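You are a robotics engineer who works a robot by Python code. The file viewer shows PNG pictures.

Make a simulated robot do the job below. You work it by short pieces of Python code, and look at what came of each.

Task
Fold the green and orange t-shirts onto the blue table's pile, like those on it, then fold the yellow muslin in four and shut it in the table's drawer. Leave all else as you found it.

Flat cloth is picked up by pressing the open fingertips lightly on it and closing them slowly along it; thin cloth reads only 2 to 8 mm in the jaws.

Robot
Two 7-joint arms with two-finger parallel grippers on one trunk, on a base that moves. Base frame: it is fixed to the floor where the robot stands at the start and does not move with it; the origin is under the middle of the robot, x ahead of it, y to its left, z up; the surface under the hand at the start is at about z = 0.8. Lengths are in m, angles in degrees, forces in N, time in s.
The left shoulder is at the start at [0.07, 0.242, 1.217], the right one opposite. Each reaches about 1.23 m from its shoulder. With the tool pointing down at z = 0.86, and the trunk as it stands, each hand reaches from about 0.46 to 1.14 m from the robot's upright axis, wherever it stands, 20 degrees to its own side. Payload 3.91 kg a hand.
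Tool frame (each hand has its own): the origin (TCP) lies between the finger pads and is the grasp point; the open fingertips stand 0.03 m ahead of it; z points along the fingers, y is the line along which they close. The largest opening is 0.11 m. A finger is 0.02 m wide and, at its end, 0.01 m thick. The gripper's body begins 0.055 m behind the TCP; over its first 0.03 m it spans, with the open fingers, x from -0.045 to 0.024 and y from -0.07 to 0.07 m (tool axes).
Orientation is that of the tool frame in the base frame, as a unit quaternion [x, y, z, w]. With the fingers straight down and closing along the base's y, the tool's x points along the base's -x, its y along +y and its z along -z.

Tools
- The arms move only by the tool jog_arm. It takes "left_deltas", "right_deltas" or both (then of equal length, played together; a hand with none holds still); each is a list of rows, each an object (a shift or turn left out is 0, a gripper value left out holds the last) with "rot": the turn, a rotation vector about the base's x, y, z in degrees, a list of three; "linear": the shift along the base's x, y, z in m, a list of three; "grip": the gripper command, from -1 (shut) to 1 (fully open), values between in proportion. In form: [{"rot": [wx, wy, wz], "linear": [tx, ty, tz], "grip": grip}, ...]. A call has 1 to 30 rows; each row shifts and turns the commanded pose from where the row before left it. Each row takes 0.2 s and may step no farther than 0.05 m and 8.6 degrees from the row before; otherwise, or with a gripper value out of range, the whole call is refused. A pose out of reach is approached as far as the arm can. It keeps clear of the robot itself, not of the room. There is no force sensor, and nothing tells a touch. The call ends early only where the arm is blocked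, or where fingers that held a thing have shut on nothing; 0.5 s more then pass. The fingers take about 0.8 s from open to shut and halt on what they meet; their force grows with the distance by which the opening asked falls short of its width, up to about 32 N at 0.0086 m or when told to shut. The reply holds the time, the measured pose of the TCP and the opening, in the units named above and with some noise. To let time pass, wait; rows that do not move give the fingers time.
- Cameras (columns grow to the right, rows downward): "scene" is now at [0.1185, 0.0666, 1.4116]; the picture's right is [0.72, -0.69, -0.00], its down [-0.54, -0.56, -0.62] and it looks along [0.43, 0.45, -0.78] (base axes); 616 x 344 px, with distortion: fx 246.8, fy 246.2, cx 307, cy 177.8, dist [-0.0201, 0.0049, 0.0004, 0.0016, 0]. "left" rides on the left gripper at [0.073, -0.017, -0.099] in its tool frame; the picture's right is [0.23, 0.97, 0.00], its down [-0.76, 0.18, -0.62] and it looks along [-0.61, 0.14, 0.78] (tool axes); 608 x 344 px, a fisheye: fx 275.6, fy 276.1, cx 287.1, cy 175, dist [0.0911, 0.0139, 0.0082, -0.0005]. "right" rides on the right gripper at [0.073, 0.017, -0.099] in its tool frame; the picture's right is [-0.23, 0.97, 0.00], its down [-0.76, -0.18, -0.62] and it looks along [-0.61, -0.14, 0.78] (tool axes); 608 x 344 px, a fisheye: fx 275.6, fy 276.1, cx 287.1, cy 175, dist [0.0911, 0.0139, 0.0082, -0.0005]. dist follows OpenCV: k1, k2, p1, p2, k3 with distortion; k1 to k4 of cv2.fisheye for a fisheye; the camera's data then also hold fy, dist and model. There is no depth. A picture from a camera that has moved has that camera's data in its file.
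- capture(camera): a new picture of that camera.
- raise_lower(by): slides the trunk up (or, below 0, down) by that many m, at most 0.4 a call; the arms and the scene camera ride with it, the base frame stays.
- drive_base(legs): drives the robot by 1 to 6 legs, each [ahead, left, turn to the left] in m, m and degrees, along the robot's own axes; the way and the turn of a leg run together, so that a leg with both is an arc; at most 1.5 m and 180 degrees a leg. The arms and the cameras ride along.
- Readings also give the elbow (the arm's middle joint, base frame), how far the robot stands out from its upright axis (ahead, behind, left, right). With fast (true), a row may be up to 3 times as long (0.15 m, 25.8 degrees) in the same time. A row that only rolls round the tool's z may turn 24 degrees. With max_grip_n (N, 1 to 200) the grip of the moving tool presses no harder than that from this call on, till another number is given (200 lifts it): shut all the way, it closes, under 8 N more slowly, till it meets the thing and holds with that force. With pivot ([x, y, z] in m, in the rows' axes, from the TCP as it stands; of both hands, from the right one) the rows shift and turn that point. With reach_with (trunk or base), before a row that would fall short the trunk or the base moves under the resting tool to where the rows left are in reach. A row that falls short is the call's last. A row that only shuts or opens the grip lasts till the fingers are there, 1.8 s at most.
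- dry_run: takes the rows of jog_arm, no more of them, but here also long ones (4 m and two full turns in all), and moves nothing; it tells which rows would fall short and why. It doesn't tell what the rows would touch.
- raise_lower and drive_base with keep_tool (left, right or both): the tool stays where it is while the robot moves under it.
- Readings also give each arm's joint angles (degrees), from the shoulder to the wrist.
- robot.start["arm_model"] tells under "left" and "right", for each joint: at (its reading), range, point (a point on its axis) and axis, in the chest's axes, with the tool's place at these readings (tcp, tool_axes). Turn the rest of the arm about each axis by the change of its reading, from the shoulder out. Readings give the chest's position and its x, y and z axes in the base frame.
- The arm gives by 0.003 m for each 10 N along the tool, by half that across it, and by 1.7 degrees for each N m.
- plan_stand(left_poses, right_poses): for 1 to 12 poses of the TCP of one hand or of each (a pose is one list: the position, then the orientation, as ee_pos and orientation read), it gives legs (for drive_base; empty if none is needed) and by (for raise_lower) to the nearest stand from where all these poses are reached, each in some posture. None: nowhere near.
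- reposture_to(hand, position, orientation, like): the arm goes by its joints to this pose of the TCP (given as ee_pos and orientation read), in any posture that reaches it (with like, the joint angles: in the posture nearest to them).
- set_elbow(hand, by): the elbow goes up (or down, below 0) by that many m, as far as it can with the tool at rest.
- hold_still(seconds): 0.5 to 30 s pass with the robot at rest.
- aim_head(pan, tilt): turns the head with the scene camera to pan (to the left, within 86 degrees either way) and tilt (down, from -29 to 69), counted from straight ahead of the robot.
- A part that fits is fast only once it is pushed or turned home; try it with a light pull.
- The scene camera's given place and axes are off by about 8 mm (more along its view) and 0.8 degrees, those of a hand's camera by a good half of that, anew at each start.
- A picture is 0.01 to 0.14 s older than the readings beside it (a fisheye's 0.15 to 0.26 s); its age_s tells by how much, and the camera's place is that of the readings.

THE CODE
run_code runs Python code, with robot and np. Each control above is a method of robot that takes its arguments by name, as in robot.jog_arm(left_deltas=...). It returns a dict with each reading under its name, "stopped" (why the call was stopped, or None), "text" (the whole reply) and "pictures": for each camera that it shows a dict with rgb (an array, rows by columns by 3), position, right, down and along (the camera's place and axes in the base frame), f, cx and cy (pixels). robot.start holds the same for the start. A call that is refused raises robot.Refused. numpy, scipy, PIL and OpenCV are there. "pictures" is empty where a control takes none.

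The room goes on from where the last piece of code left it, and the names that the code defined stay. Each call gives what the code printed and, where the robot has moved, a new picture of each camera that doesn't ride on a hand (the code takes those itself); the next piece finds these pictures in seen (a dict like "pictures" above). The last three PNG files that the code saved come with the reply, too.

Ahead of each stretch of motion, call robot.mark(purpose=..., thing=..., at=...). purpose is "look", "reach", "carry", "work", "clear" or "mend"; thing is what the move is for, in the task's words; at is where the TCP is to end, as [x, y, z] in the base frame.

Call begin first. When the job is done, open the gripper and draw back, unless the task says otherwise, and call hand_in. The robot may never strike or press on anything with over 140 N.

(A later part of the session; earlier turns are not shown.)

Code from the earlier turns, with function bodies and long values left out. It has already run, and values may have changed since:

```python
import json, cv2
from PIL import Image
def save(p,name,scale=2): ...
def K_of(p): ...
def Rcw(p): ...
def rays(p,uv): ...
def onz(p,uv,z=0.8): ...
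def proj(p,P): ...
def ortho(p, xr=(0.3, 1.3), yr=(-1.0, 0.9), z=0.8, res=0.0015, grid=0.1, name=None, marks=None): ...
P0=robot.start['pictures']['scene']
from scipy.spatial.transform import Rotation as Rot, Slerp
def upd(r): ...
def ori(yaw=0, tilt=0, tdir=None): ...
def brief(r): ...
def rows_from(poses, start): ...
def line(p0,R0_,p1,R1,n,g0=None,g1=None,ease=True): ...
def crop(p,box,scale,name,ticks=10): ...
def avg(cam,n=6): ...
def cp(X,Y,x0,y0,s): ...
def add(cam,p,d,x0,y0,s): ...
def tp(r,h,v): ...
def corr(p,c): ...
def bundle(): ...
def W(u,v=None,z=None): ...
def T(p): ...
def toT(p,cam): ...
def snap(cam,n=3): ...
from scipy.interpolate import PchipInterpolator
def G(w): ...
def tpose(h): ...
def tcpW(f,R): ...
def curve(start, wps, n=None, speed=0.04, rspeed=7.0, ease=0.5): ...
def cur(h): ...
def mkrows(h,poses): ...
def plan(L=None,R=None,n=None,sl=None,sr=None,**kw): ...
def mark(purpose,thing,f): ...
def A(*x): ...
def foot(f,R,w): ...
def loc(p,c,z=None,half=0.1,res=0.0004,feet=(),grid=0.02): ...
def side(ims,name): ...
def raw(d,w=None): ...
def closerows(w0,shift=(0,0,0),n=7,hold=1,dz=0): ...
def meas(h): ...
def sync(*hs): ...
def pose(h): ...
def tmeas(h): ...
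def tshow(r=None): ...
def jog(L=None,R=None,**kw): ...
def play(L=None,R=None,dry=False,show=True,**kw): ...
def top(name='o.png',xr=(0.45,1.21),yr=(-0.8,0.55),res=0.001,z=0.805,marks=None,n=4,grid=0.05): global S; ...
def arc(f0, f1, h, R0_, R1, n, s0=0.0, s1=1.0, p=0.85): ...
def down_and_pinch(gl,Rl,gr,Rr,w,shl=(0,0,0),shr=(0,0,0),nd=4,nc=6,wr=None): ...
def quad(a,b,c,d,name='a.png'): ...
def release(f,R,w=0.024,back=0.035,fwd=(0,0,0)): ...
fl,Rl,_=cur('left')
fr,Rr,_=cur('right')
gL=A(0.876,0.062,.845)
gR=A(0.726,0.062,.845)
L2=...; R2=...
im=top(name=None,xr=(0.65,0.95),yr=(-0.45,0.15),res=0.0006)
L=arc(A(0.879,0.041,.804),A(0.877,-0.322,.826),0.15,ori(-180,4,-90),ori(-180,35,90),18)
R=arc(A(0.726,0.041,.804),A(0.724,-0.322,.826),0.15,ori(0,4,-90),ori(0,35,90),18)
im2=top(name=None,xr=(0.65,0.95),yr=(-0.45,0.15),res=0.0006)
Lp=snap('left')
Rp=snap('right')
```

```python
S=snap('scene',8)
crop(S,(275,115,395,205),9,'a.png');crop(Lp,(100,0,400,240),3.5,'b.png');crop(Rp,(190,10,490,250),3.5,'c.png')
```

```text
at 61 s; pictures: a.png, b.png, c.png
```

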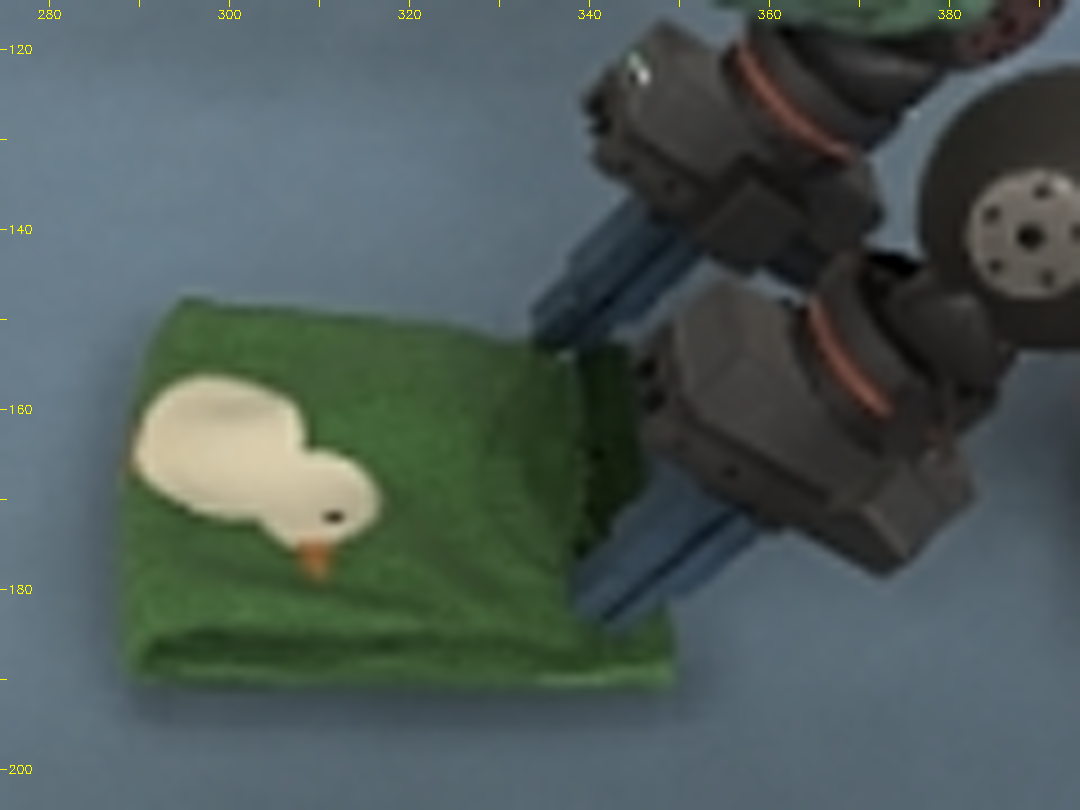

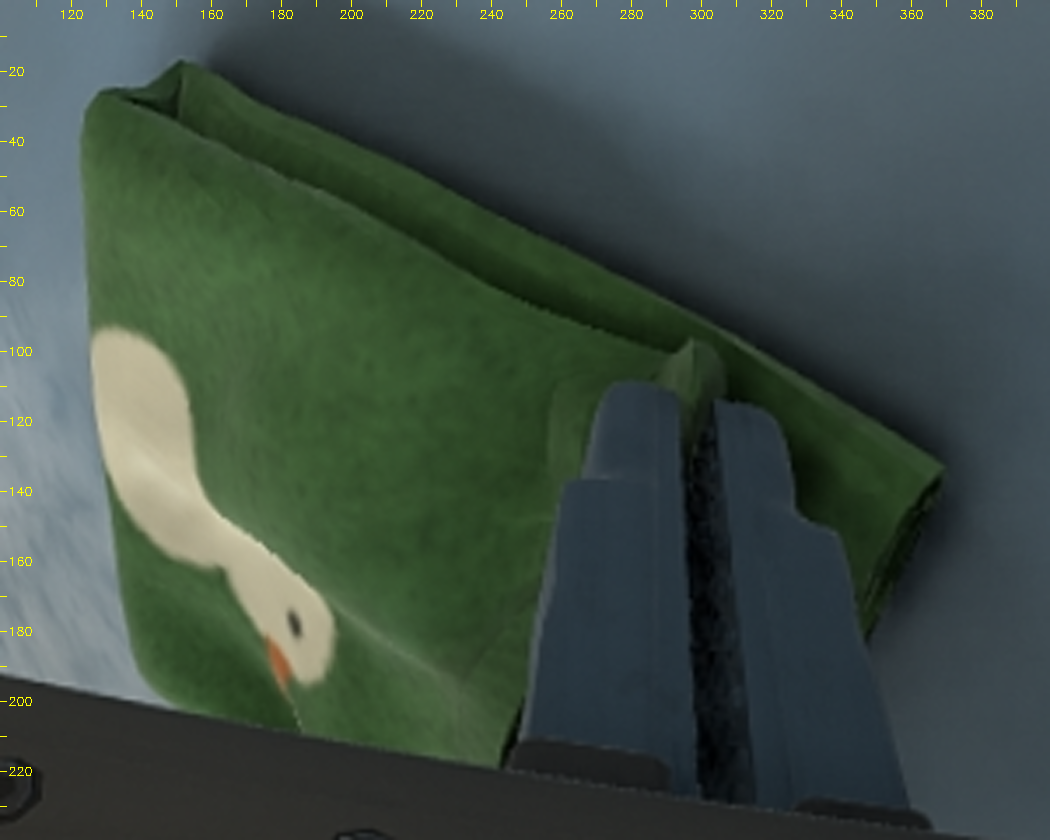

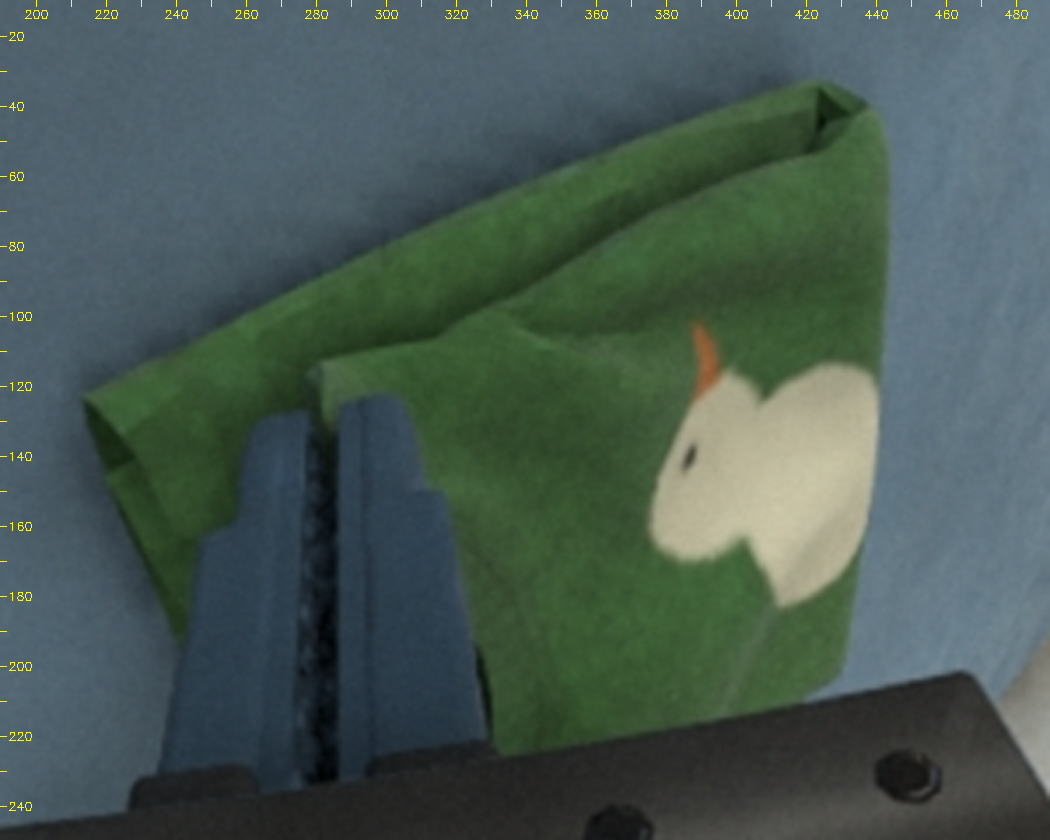

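```python
fl,Rl,_=cur('left');fr,Rr,_=cur('right')
d=A(0,-0.006,-0.006)
L=[(fl+d,Rl,None)]+release(fl+d,Rl,fwd=(0,-0.012,0));R=[(fr+d,Rr,None)]+release(fr+d,Rr,fwd=(0,-0.012,0))
gL=A(0.873,-0.375,.86);gR=A(0.722,-0.375,.86)
L2,R2=plan([(gL,ori(-180,5,90),.055)],[(gR,ori(0,5,90),.055)],sl=L[-1],sr=R[-1],rspeed=8)
if play(L+L2,R+R2,dry=True):
    mark('clear','green t-shirt',gL);play(L+L2,R+R2)
S=snap('scene',8);crop(S,(275,115,395,205),9,'c.png')
Lp=snap('left');Rp=snap('right');side([Lp['rgb'],Rp['rgb']],'a.png')
side([loc(Lp,(0.84,-.32),z=.812,res=.0003),loc(Rp,(0.76,-.32),z=.812,res=.0003)],'b.png')
```

```text
dry 11 every row is in reach
t 63.4 stopped None
  left tip [ 0.8738 -0.3755  0.8592] off mm [ 0.8 -0.5 -0.8] deg 0.3 z [-0.    0.09 -1.  ] y [ 0.   -1.   -0.09] w 0.0548 q [95, 2, -112, 73, 99, -75, -111] elb [0.65 0.03 1.25]
  right tip [ 0.722  -0.3758  0.8597] off mm [-0.  -0.8 -0.3] deg 0.5 z [-0.    0.09 -1.  ] y [0.01 1.   0.09] w 0.0552 q [60, 48, -68, 116, 74, -92, 64] elb [ 0.45 -0.82  1.04]
at 63 s; pictures: scene, c.png, a.png, b.png
```

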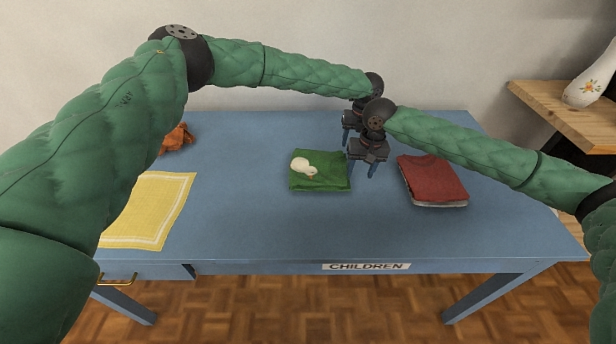

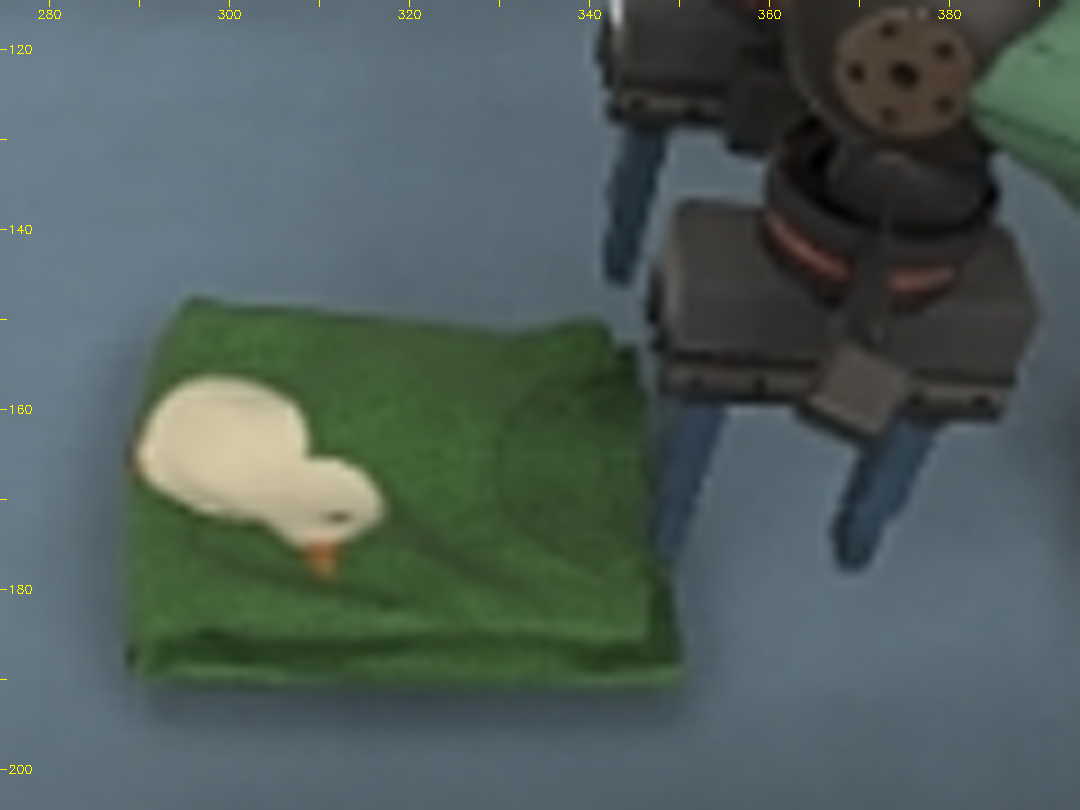

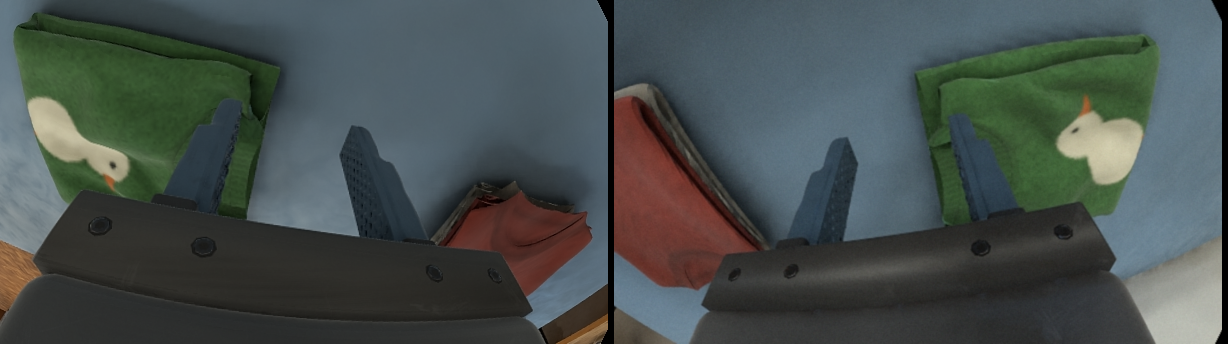

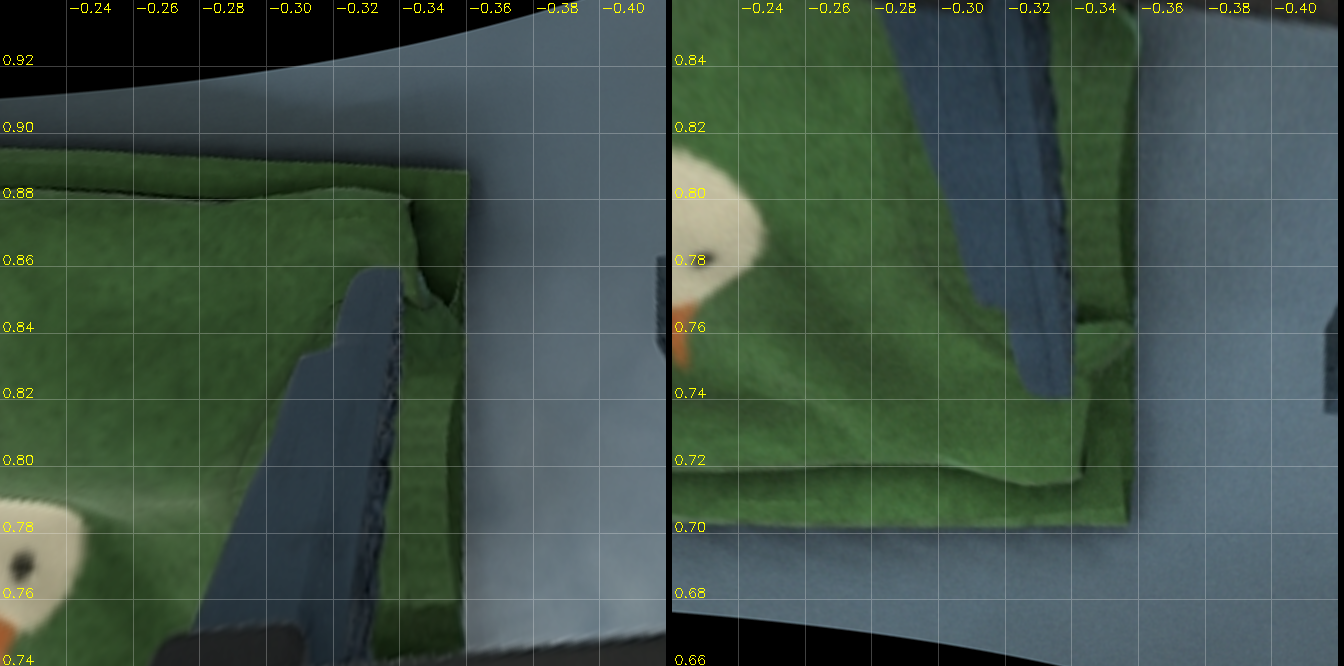

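```python
def stackpinch(h,g,yaw,tdir,w,t0=7,t1=15,nc=7,nd=4,wend=0.014):
    # g: centre of the open fingertips; the inner finger (toward tdir) stays put, the outer one sweeps the table
    f,R0_,w0=cur(h);g=np.array(g,float);Rg=ori(yaw,t0,tdir)
    ps=curve((f,R0_,w0),[(np.r_[g[:2]*.9+f[:2]*.1,g[2]+0.5*(f[2]-g[2])],Rg,w),(g,Rg,None)],n=nd)+[(g,Rg,None)]
    d=A(np.cos(np.radians(tdir)),np.sin(np.radians(tdir)),0)
    for i in range(1,nc+1):
        wi=w*(1-i/nc);k=min(1,(w-wi)/(w-wend))
        ps.append((g+d*k*(w-wend)/2*0.95,ori(yaw,t0+(t1-t0)*k**1.5,tdir),wi))
    return ps+[ps[-1]]*2
L=stackpinch('left',A(0.869,-0.340,.8028),-180,90,0.05,nd=5);R=stackpinch('right',A(0.727,-0.339,.8028),0,90,0.05,nd=5)
if play(L,R,dry=True):
    mark('reach','green t-shirt',L[-1][0]);play(L,R)
    Lp=snap('left');Rp=snap('right')
    L,R=plan([(L[-1][0]+[0,0.004,0.06],ori(-180,20,90),None)],[(R[-1][0]+[0,0.004,0.06],ori(0,20,90),None)],n=4)
    mark('carry','green t-shirt',A(0.813,-0.55,0.85));play(L,R)
    Lp2=snap('left');Rp2=snap('right');quad(Lp,Rp,Lp2,Rp2)
    S=snap('scene',8);crop(S,(275,105,395,205),9,'c.png')
```

```text
dry 15 every row is in reach
t 66.5 stopped None
  left tip [ 0.8693 -0.3235  0.8068] off mm [ 0.3 -0.6  4. ] deg 0.8 z [-0.01  0.26 -0.96] y [ 0.   -0.96 -0.26] w 0.007 q [93, 2, -118, 72, 97, -79, -111] elb [0.65 0.03 1.23]
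  right tip [ 0.7278 -0.3233  0.8059] off mm [ 0.8 -1.4  3.1] deg 0.7 z [-0.    0.27 -0.96] y [0.   0.96 0.27] w 0.007 q [55, 45, -68, 112, 73, -82, 61] elb [ 0.45 -0.8   1.  ]
t 67.8 stopped None
  left tip [ 0.8696 -0.3184  0.8627] off mm [ 0.6  0.5 -0.1] deg 0.6 z [-0.01  0.35 -0.94] y [ 0.   -0.94 -0.35] w 0.0061 q [98, 1, -118, 73, 99, -85, -111] elb [0.65 0.02 1.27]
  right tip [ 0.727  -0.3185  0.8626] off mm [ 0.  -0.6 -0.2] deg 0.6 z [-0.    0.35 -0.94] y [0.01 0.94 0.35] w 0.0061 q [56, 46, -64, 115, 78, -81, 62] elb [ 0.45 -0.81  1.01]
at 68 s; pictures: scene, a.png, c.png
```

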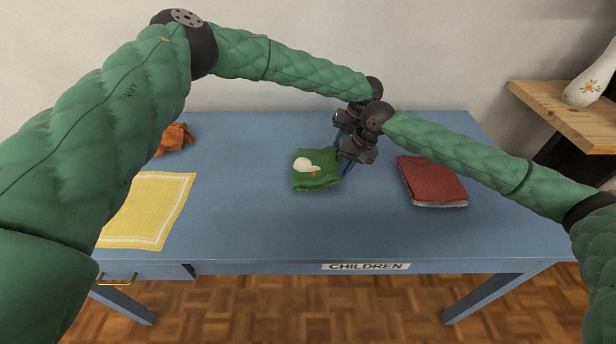

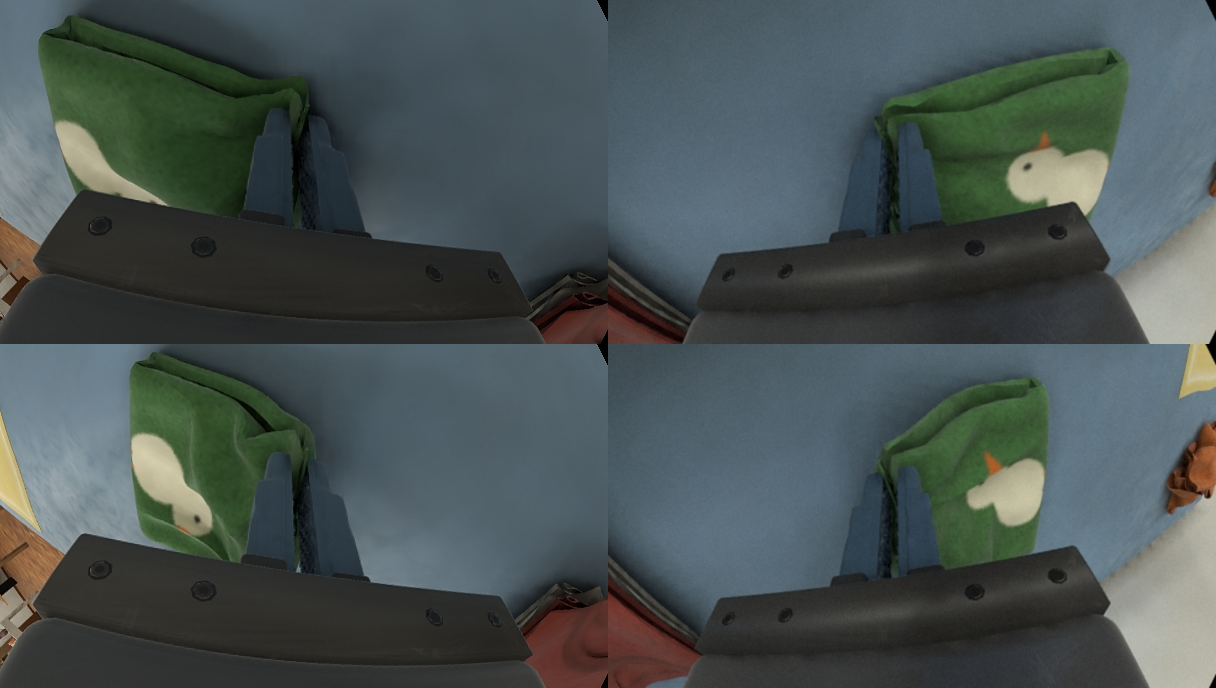

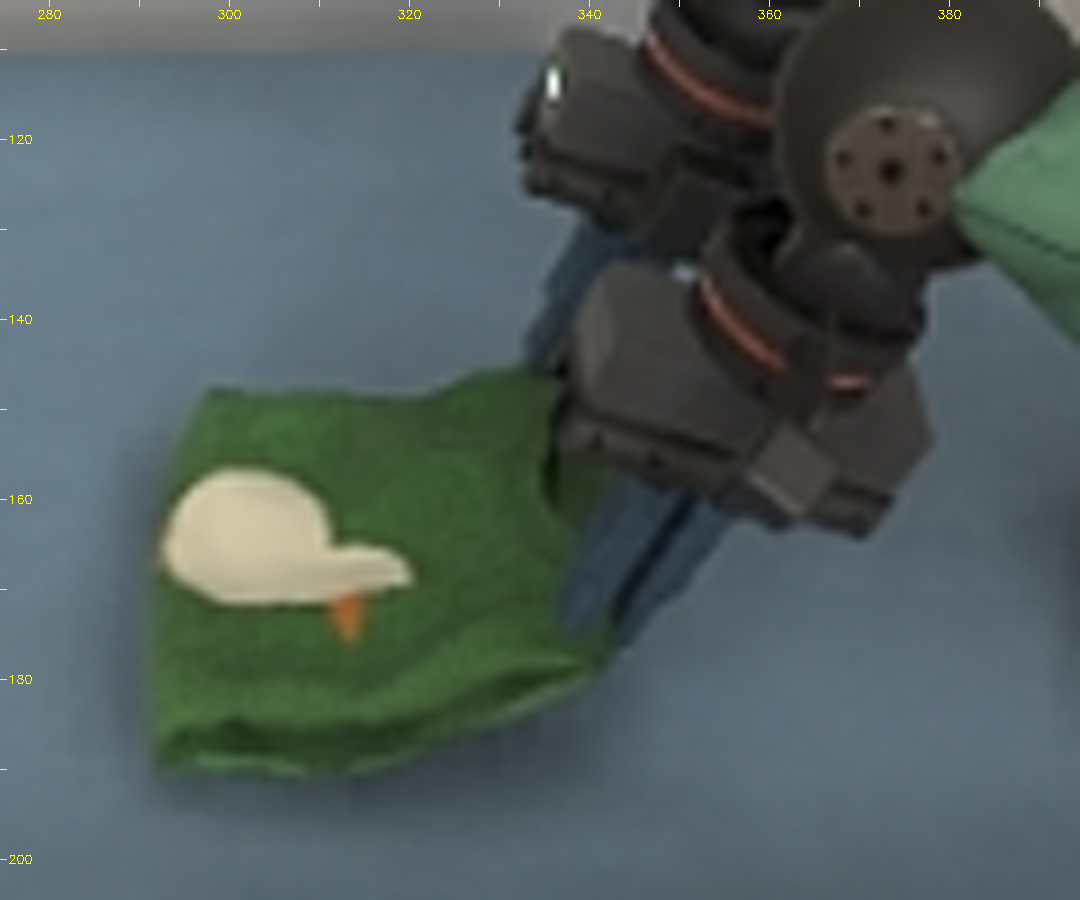

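```python
def pair(c,psi,half,tilt,w=None,lean=0):
    c=np.array(c,float);a=np.radians(psi+90);e=A(np.cos(a),np.sin(a),0)
    fw=A(np.cos(np.radians(psi)),np.sin(np.radians(psi)),0)
    Rl=Rot.from_rotvec(fw*np.radians(-lean))*ori(psi-90,tilt,psi+180);Rr=Rot.from_rotvec(fw*np.radians(lean))*ori(psi+90,tilt,psi+180)
    return (c+e*half,Rl,w),(c-e*half,Rr,w)
def pairpath(keys,n,half,ease=0.5,ts=None):
    # keys: rows (u,v,z,psi,tilt[,half]); first = present
    K=np.array(keys,float)
    if ts is None:
        d=[max(np.linalg.norm(K[i+1,:3]-K[i,:3])/0.04,abs(K[i+1,3]-K[i,3])/7,0.3) for i in range(len(K)-1)];ts=np.r_[0,np.cumsum(d)]
    s=np.arange(1,n+1)/n; s=(1-ease)*s+ease*(.5-.5*np.cos(np.pi*s))
    Q=PchipInterpolator(ts,K)(np.clip(s*ts[-1],0,ts[-1]))
    ps=[pair(q[:3],q[3],q[5] if len(q)>5 else half,q[4]) for q in Q]
    return [p[0] for p in ps],[p[1] for p in ps]
keys=[(0.798,-0.3185,0.8628,-90,20),(0.79,-0.31,0.97,-80,20),(0.73,-0.42,1.045,-45,20),(0.64,-0.622,1.045,2,20)]
L,R=pairpath(keys,22,0.071)
L3,R3=pairpath([keys[-1],(0.70,-0.621,0.97,2,25),(0.815,-0.617,0.86,2,30)],8,0.071)
if play(L+L3,R+R3,dry=True):
    mark('carry','green t-shirt',L3[-1][0]);play(L,R)
    S=snap('scene',6);crop(S,(340,40,520,220),5,'c.png')
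    Lp=snap('left');Rp=snap('right');side([Lp['rgb'],Rp['rgb']],'a.png')
```

```text
dry 30 every row is in reach
t 73.1 stopped None
  left tip [ 0.637  -0.5518  1.0444] off mm [-0.5 -0.7 -0.6] deg 0.5 z [-0.35 -0.02 -0.94] y [ 0.94  0.04 -0.35] w 0.0058 q [111, -8, -109, 82, 135, -75, -10] elb [ 0.61 -0.07  1.39]
  right tip [ 0.6419 -0.694   1.0449] off mm [-0.6 -1.1 -0.1] deg 0.3 z [-0.34 -0.01 -0.94] y [-0.94 -0.03  0.34] w 0.0054 q [75, 74, -68, 112, 101, -115, -51] elb [ 0.29 -0.95  1.18]
at 74 s; pictures: scene, c.png, a.png
```

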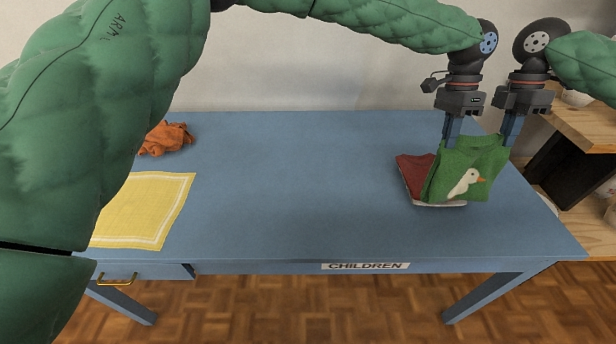

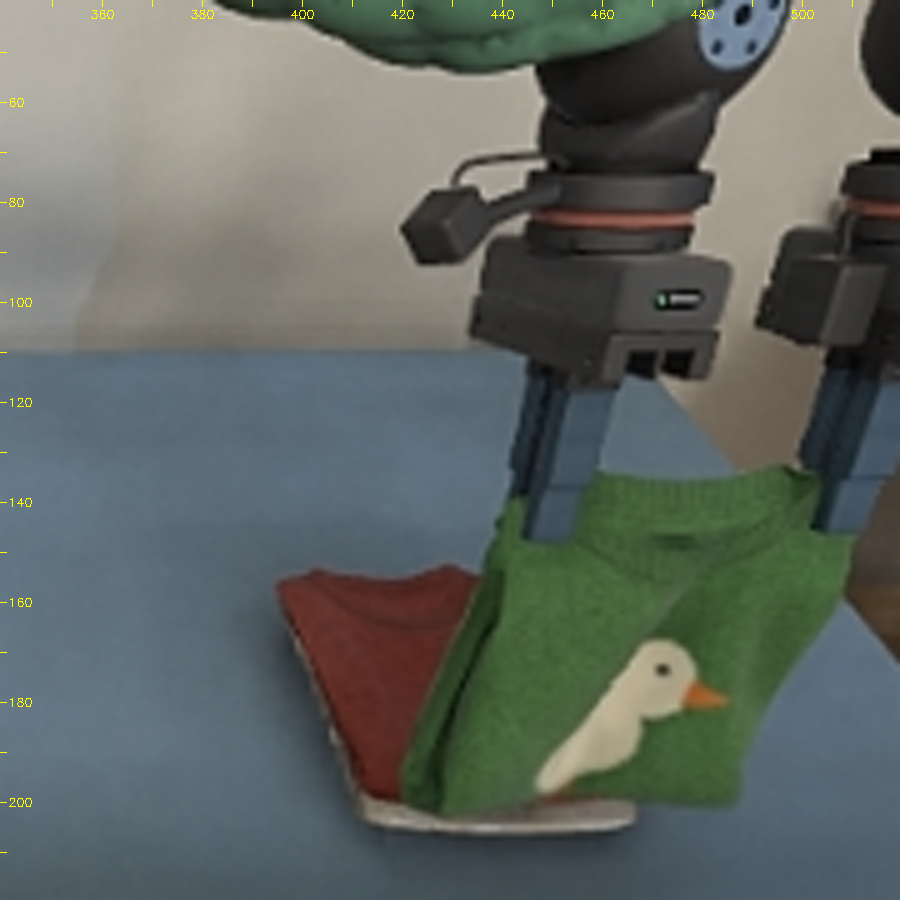

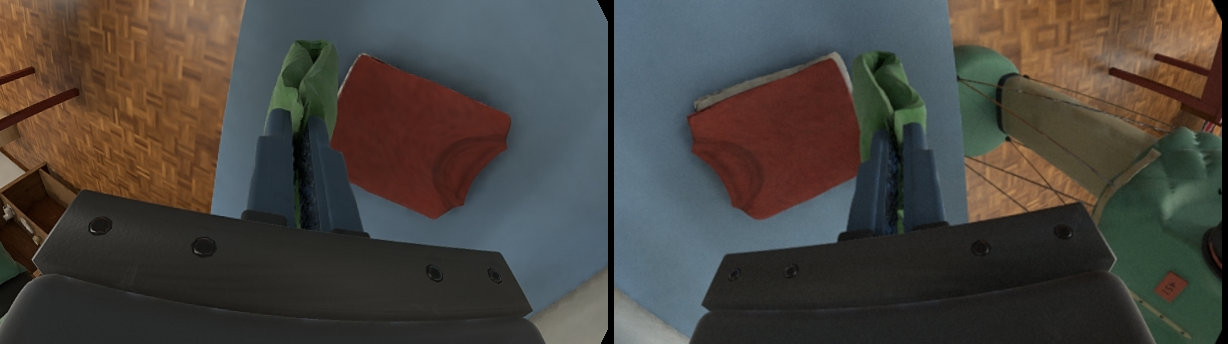

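```python
def tri(*obs):
    M=np.zeros((3,3));b=np.zeros(3);Ls=[]
    for p,uv in obs:
        d=rays(p,uv)[0];Q=np.eye(3)-np.outer(d,d);M+=Q;b+=Q@p['position'];Ls.append((Q,p['position']))
    x=np.linalg.solve(M,b)
    return x.round(4),[round(float(np.linalg.norm(Q@(x-o)))*1000,1) for Q,o in Ls]
print(tri((Lp,(312,42)),(S,(425,201))),tri((Rp,(266,53)),(S,(486,199))))
side([loc(Lp,(0.74,-.62),z=.833,res=.0005,half=.16),loc(Rp,(0.74,-.62),z=.833,res=.0005,half=.16)],'b.png')
```

```text
(array([ 0.5984, -0.5388,  0.8874]), [0.9, 0.9]) (array([ 0.6037, -0.7103,  0.8889]), [1.6, 1.6])
at 74 s; pictures: b.png
```

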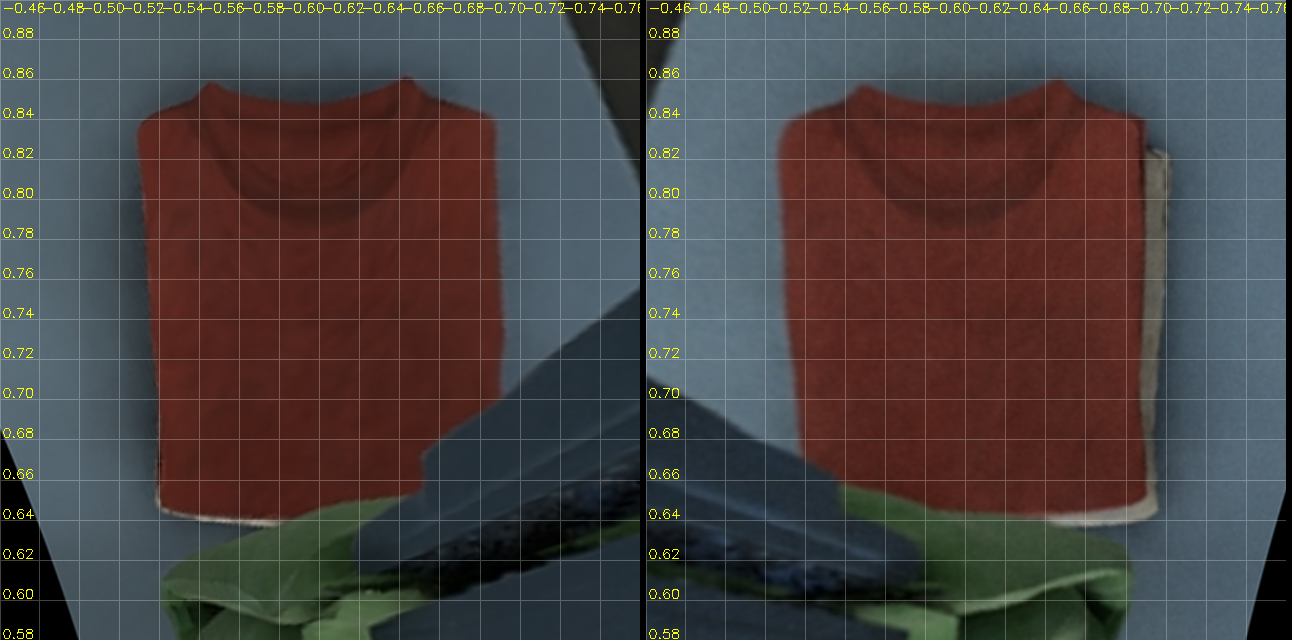

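```python
keys=[(0.64,-0.622,1.045,2,20),(0.682,-0.621,0.995,2,20),(0.742,-0.620,0.955,2,25),(0.787,-0.618,0.902,2,31),(0.810,-0.617,0.853,2,35)]
L,R=pairpath(keys,14,0.071)
if play(L,R,dry=True):
    play(L,R)
    S=snap('scene',6);crop(S,(360,100,500,220),7,'c.png')
    Lp=snap('left');Rp=snap('right');side([Lp['rgb'],Rp['rgb']],'a.png')
    side([loc(Lp,(0.74,-.62),z=.84,res=.0005,half=.16),loc(Rp,(0.74,-.62),z=.84,res=.0005,half=.16)],'b.png')
```

```text
dry 14 every row is in reach
t 77.8 stopped None
  left tip [ 0.8068 -0.546   0.8541] off mm [-0.8  0.1  1.1] deg 0.5 z [-0.58 -0.02 -0.81] y [ 0.81  0.03 -0.58] w 0.006 q [86, -19, -111, 36, 133, -96, -37] elb [ 0.61 -0.17  1.16]
  right tip [ 0.812  -0.6881  0.8533] off mm [-0.5 -0.2  0.3] deg 0.3 z [-0.58 -0.02 -0.82] y [-0.82 -0.03  0.58] w 0.0056 q [82, 52, -97, 76, 101, -109, -67] elb [ 0.47 -0.84  1.16]
at 78 s; pictures: scene, c.png, a.png, b.png
```

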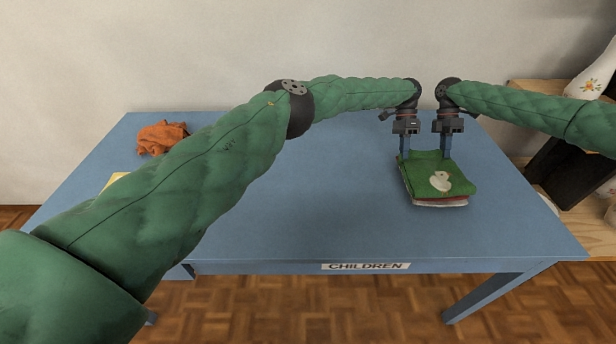

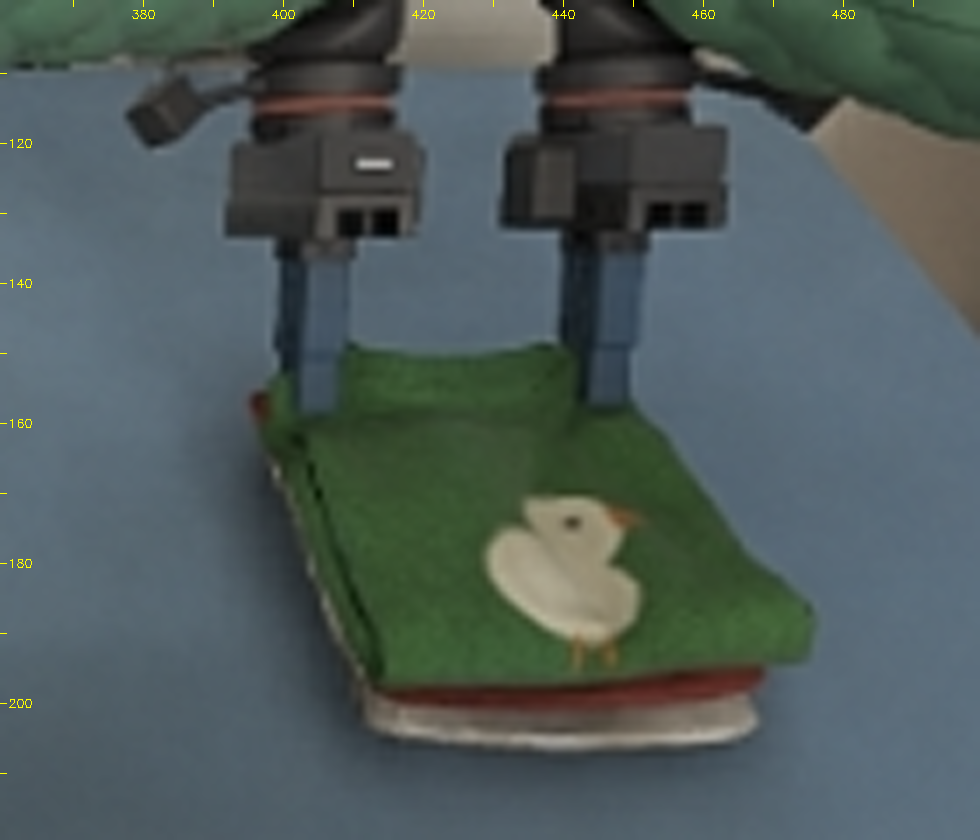

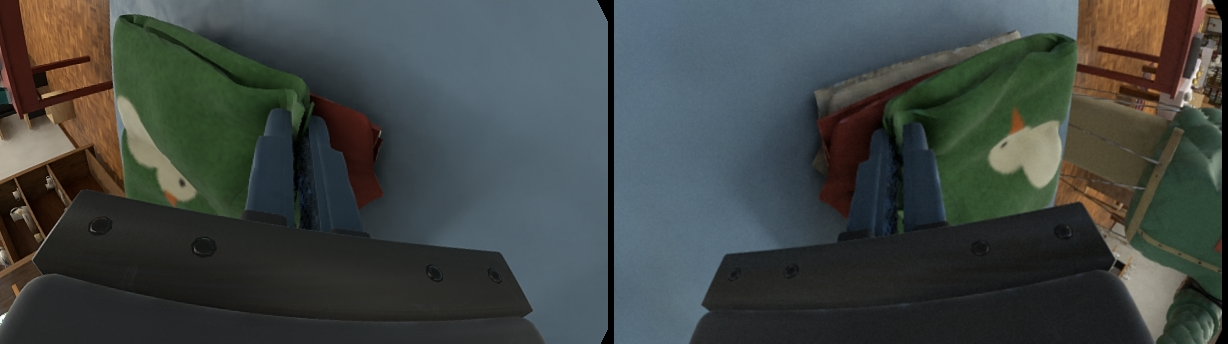

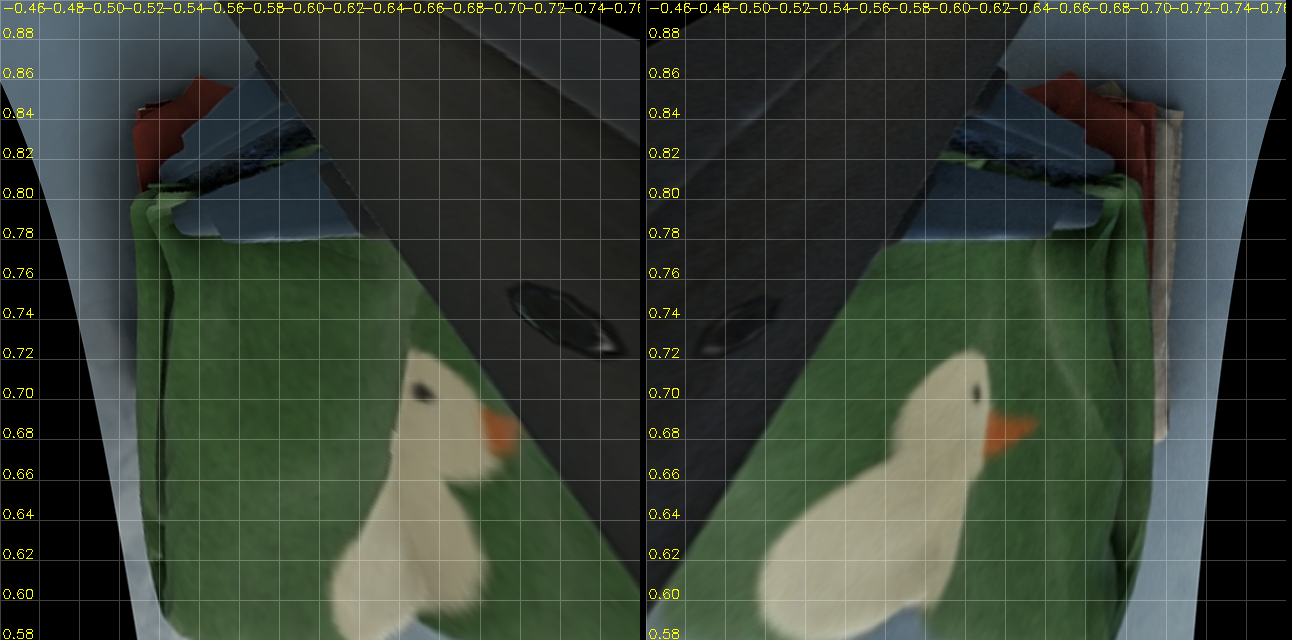

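```python
print(tri((Lp,(121,17)),(S,(413.5,195))),tri((Rp,(456,37)),(S,(475,190))))
print(onz(S,[(413,198.5),(440,200),(468,197)],0.828))
```

```text
(array([ 0.6424, -0.5296,  0.8612]), [1.4, 1.4]) (array([ 0.6524, -0.7124,  0.8698]), [0.3, 0.3])
[[ 0.65508125 -0.54082032  0.828     ]
 [ 0.64847394 -0.62216187  0.828     ]
 [ 0.65948388 -0.71404491  0.828     ]]
at 78 s; pictures: none, as the robot has not moved
```

```python
fl,Rl,_=cur('left');fr,Rr,_=cur('right')
L=release(fl,Rl,w=0.028,back=0.045,fwd=(0.012,0,0));R=release(fr,Rr,w=0.028,back=0.045,fwd=(0.012,0,0))
gL=A(0.90,0.38,0.99);gR=A(0.72,-0.30,1.0)
L2,R2=plan([(A(0.83,-0.45,0.97),ori(-80,15,180),None),(gL,ori(0),.05)],[(A(0.83,-0.62,0.97),ori(85,15,180),None),(gR,ori(60),.05)],sl=L[-1],sr=R[-1],n=25,ease=0.3)
if play(L+L2,R+R2,dry=True):
    mark('clear','green t-shirt',L[-1][0]);play(L,R,show=False)
    mark('reach','orange t-shirt',gL);play(L2,R2)
    S=snap('scene',6);crop(S,(360,100,500,220),7,'c.png')
    Lp=snap('left',5);save(Lp,'a.png',2.2)
    Image.fromarray(loc(Lp,(1.0,.38),z=.83,res=.0004,half=.18,grid=0.04)).save('b.png')
```

```text
dry 30 left hand would fall short: row 5 (row 5: joint 2 at its end (1 is at the shoulder); short by 0.029 m and 0.0 degrees; another posture of the arm reaches the last pose; with reach_with the robot looks for a place from which the rows are in reach)
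at 78 s; pictures: scene
```

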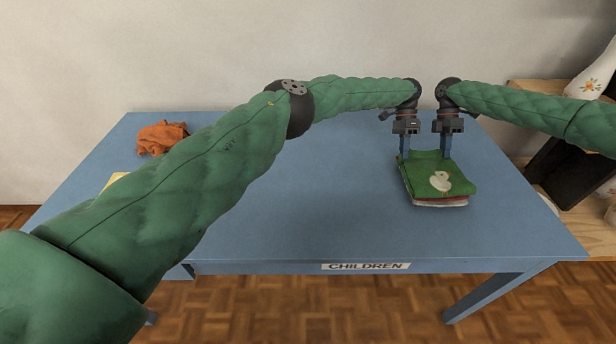

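```python
L=release(fl,Rl,w=0.028)[:3]+[(fl+[0.009,0,0.018],ori(-88,29,182),.028),(fl+[0.02,0,0.032],ori(-88,22,182),.028),(fl+[0.03,0,0.05],ori(-88,15,182),.028)]
R=release(fr,Rr,w=0.028)[:3]+[(fr+[0.009,0,0.018],ori(92,29,182),.028),(fr+[0.02,0,0.032],ori(92,22,182),.028),(fr+[0.03,0,0.05],ori(92,15,182),.028)]
L2,R2=plan([(A(0.84,-0.45,0.96),ori(-80,5,180),None),(gL,ori(0),.05)],[(A(0.83,-0.62,0.96),ori(85,5,180),None),(gR,ori(60),.05)],sl=L[-1],sr=R[-1],n=24,ease=0.3)
if play(L+L2,R+R2,dry=True):
    mark('clear','green t-shirt',L[-1][0]);play(L,R,show=False)
    mark('reach','orange t-shirt',gL);play(L2,R2)
    S=snap('scene',6);crop(S,(360,100,500,220),7,'c.png')
    Lp=snap('left',5);save(Lp,'a.png',2.2)
    Image.fromarray(loc(Lp,(1.0,.38),z=.83,res=.0004,half=.18,grid=0.04)).save('b.png')
```

```text
dry 30 every row is in reach
t 86.6 stopped None
  left tip [0.9004 0.3805 0.9891] off mm [ 0.4  0.5 -0.9] deg 0.4 z [ 0. -0. -1.] y [-0.  1. -0.] w 0.049 q [110, 58, -120, 80, 103, -78, 17] elb [0.41 0.49 1.31]
  right tip [ 0.7198 -0.2997  0.9997] off mm [-0.2  0.3 -0.3] deg 0.7 z [-0.01 -0.   -1.  ] y [-0.87  0.5   0.01] w 0.0496 q [91, 42, -90, 116, 91, -91, 14] elb [ 0.54 -0.77  1.22]
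at 87 s; pictures: scene, c.png, a.png, b.png
```

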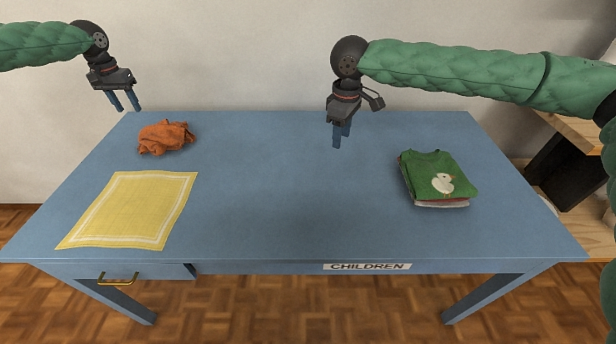

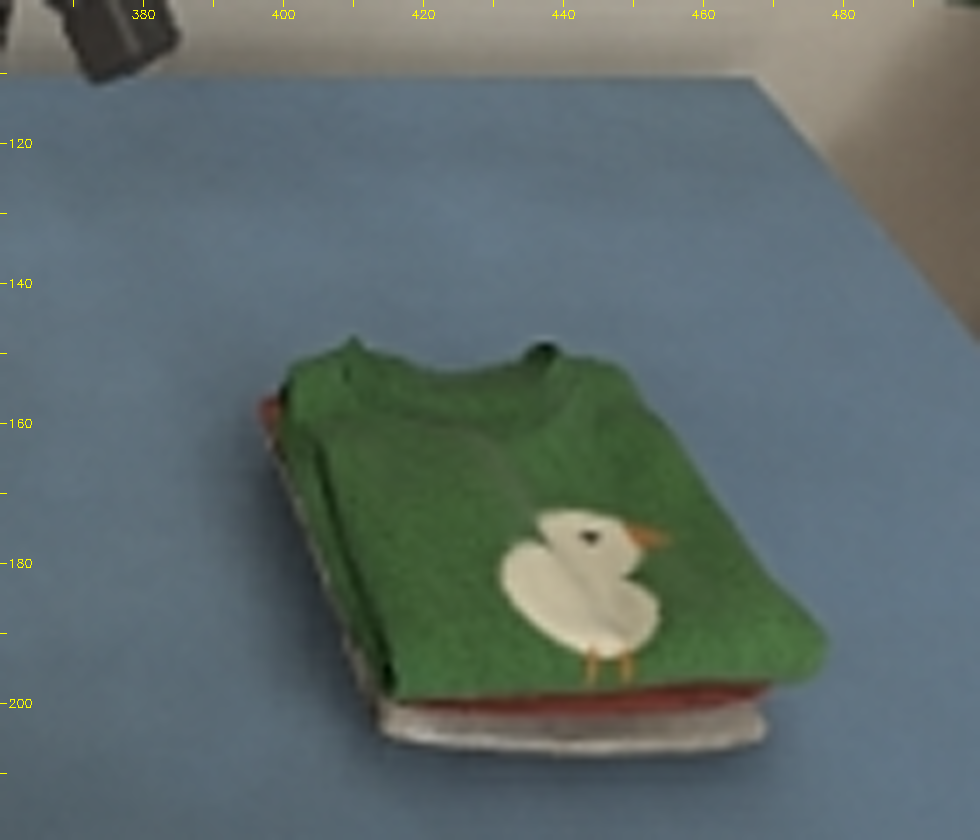

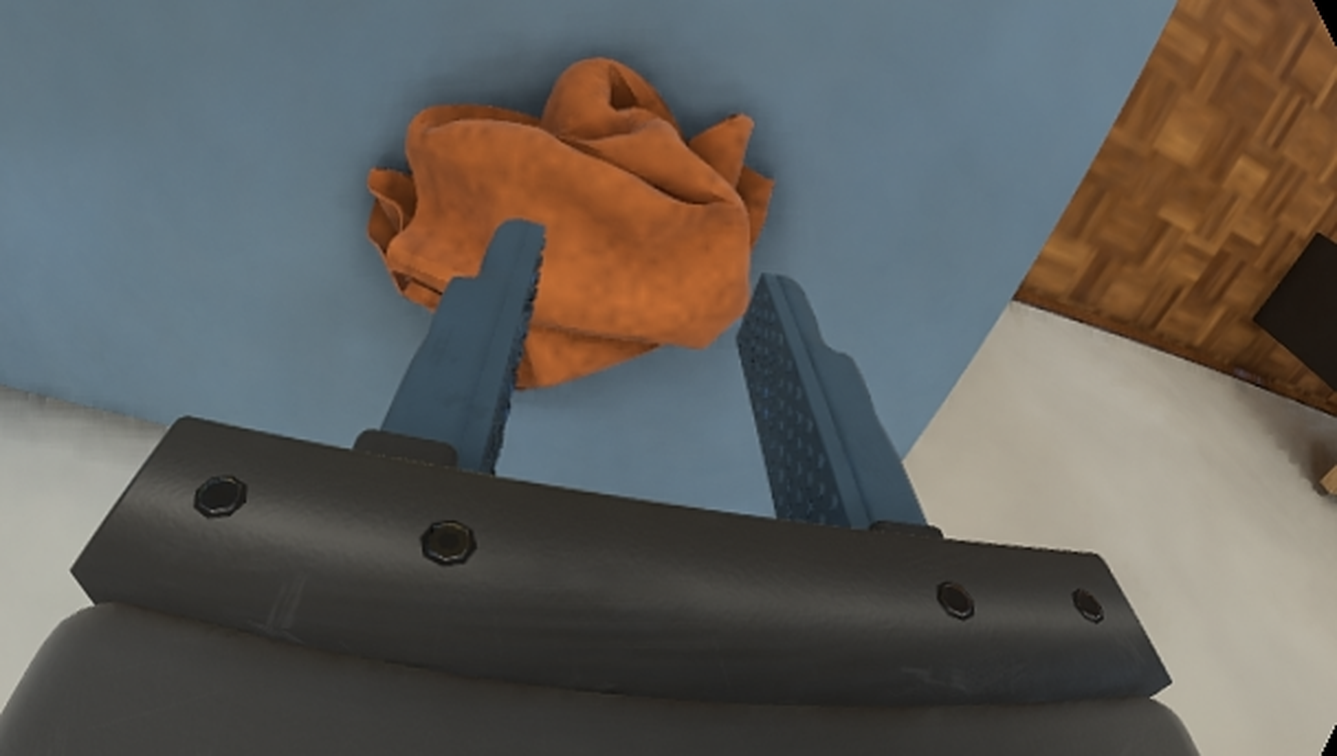

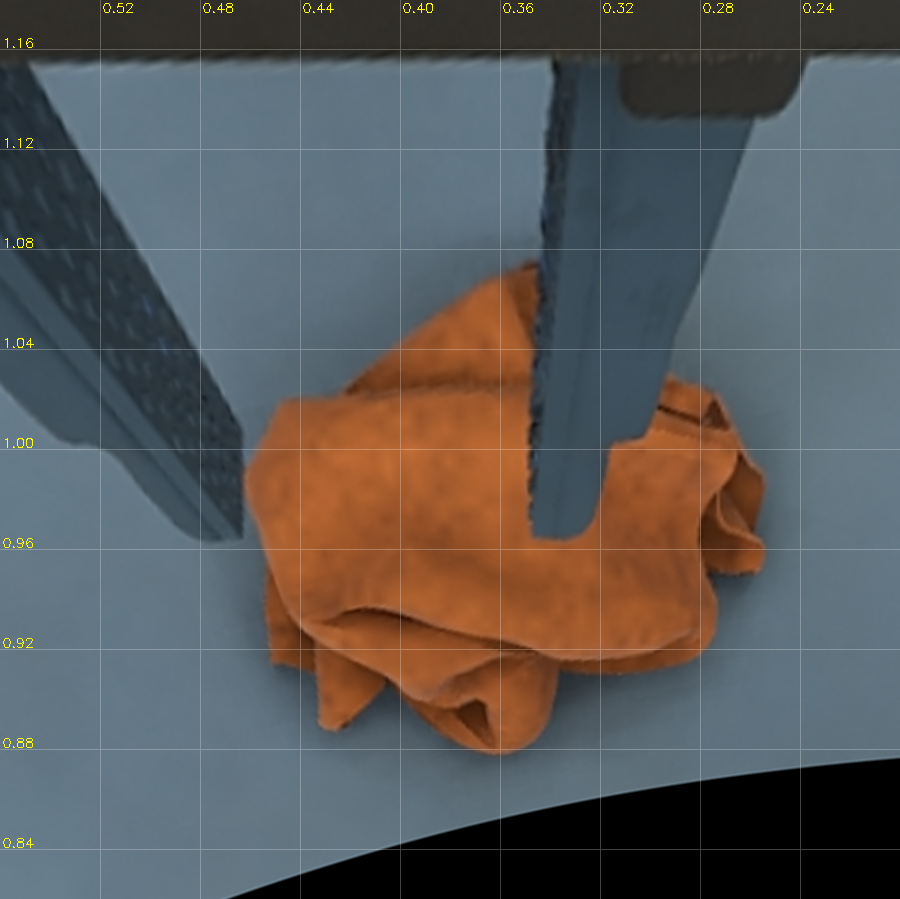

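```python
def enh(a,clip=3.0):
    lab=cv2.cvtColor(a,cv2.COLOR_RGB2LAB);lab[...,0]=cv2.createCLAHE(clip,(6,6)).apply(lab[...,0]);return cv2.cvtColor(lab,cv2.COLOR_LAB2RGB)
Lp=snap('left',12);S=snap('scene',12)
crop(enh(Lp['rgb']),(155,15,365,190),6,'a.png');crop(S,(125,108,205,165),13,'b.png');crop(P0,(315,70,390,122),13,'c.png')
```

```text
at 87 s; pictures: a.png, b.png, c.png
```

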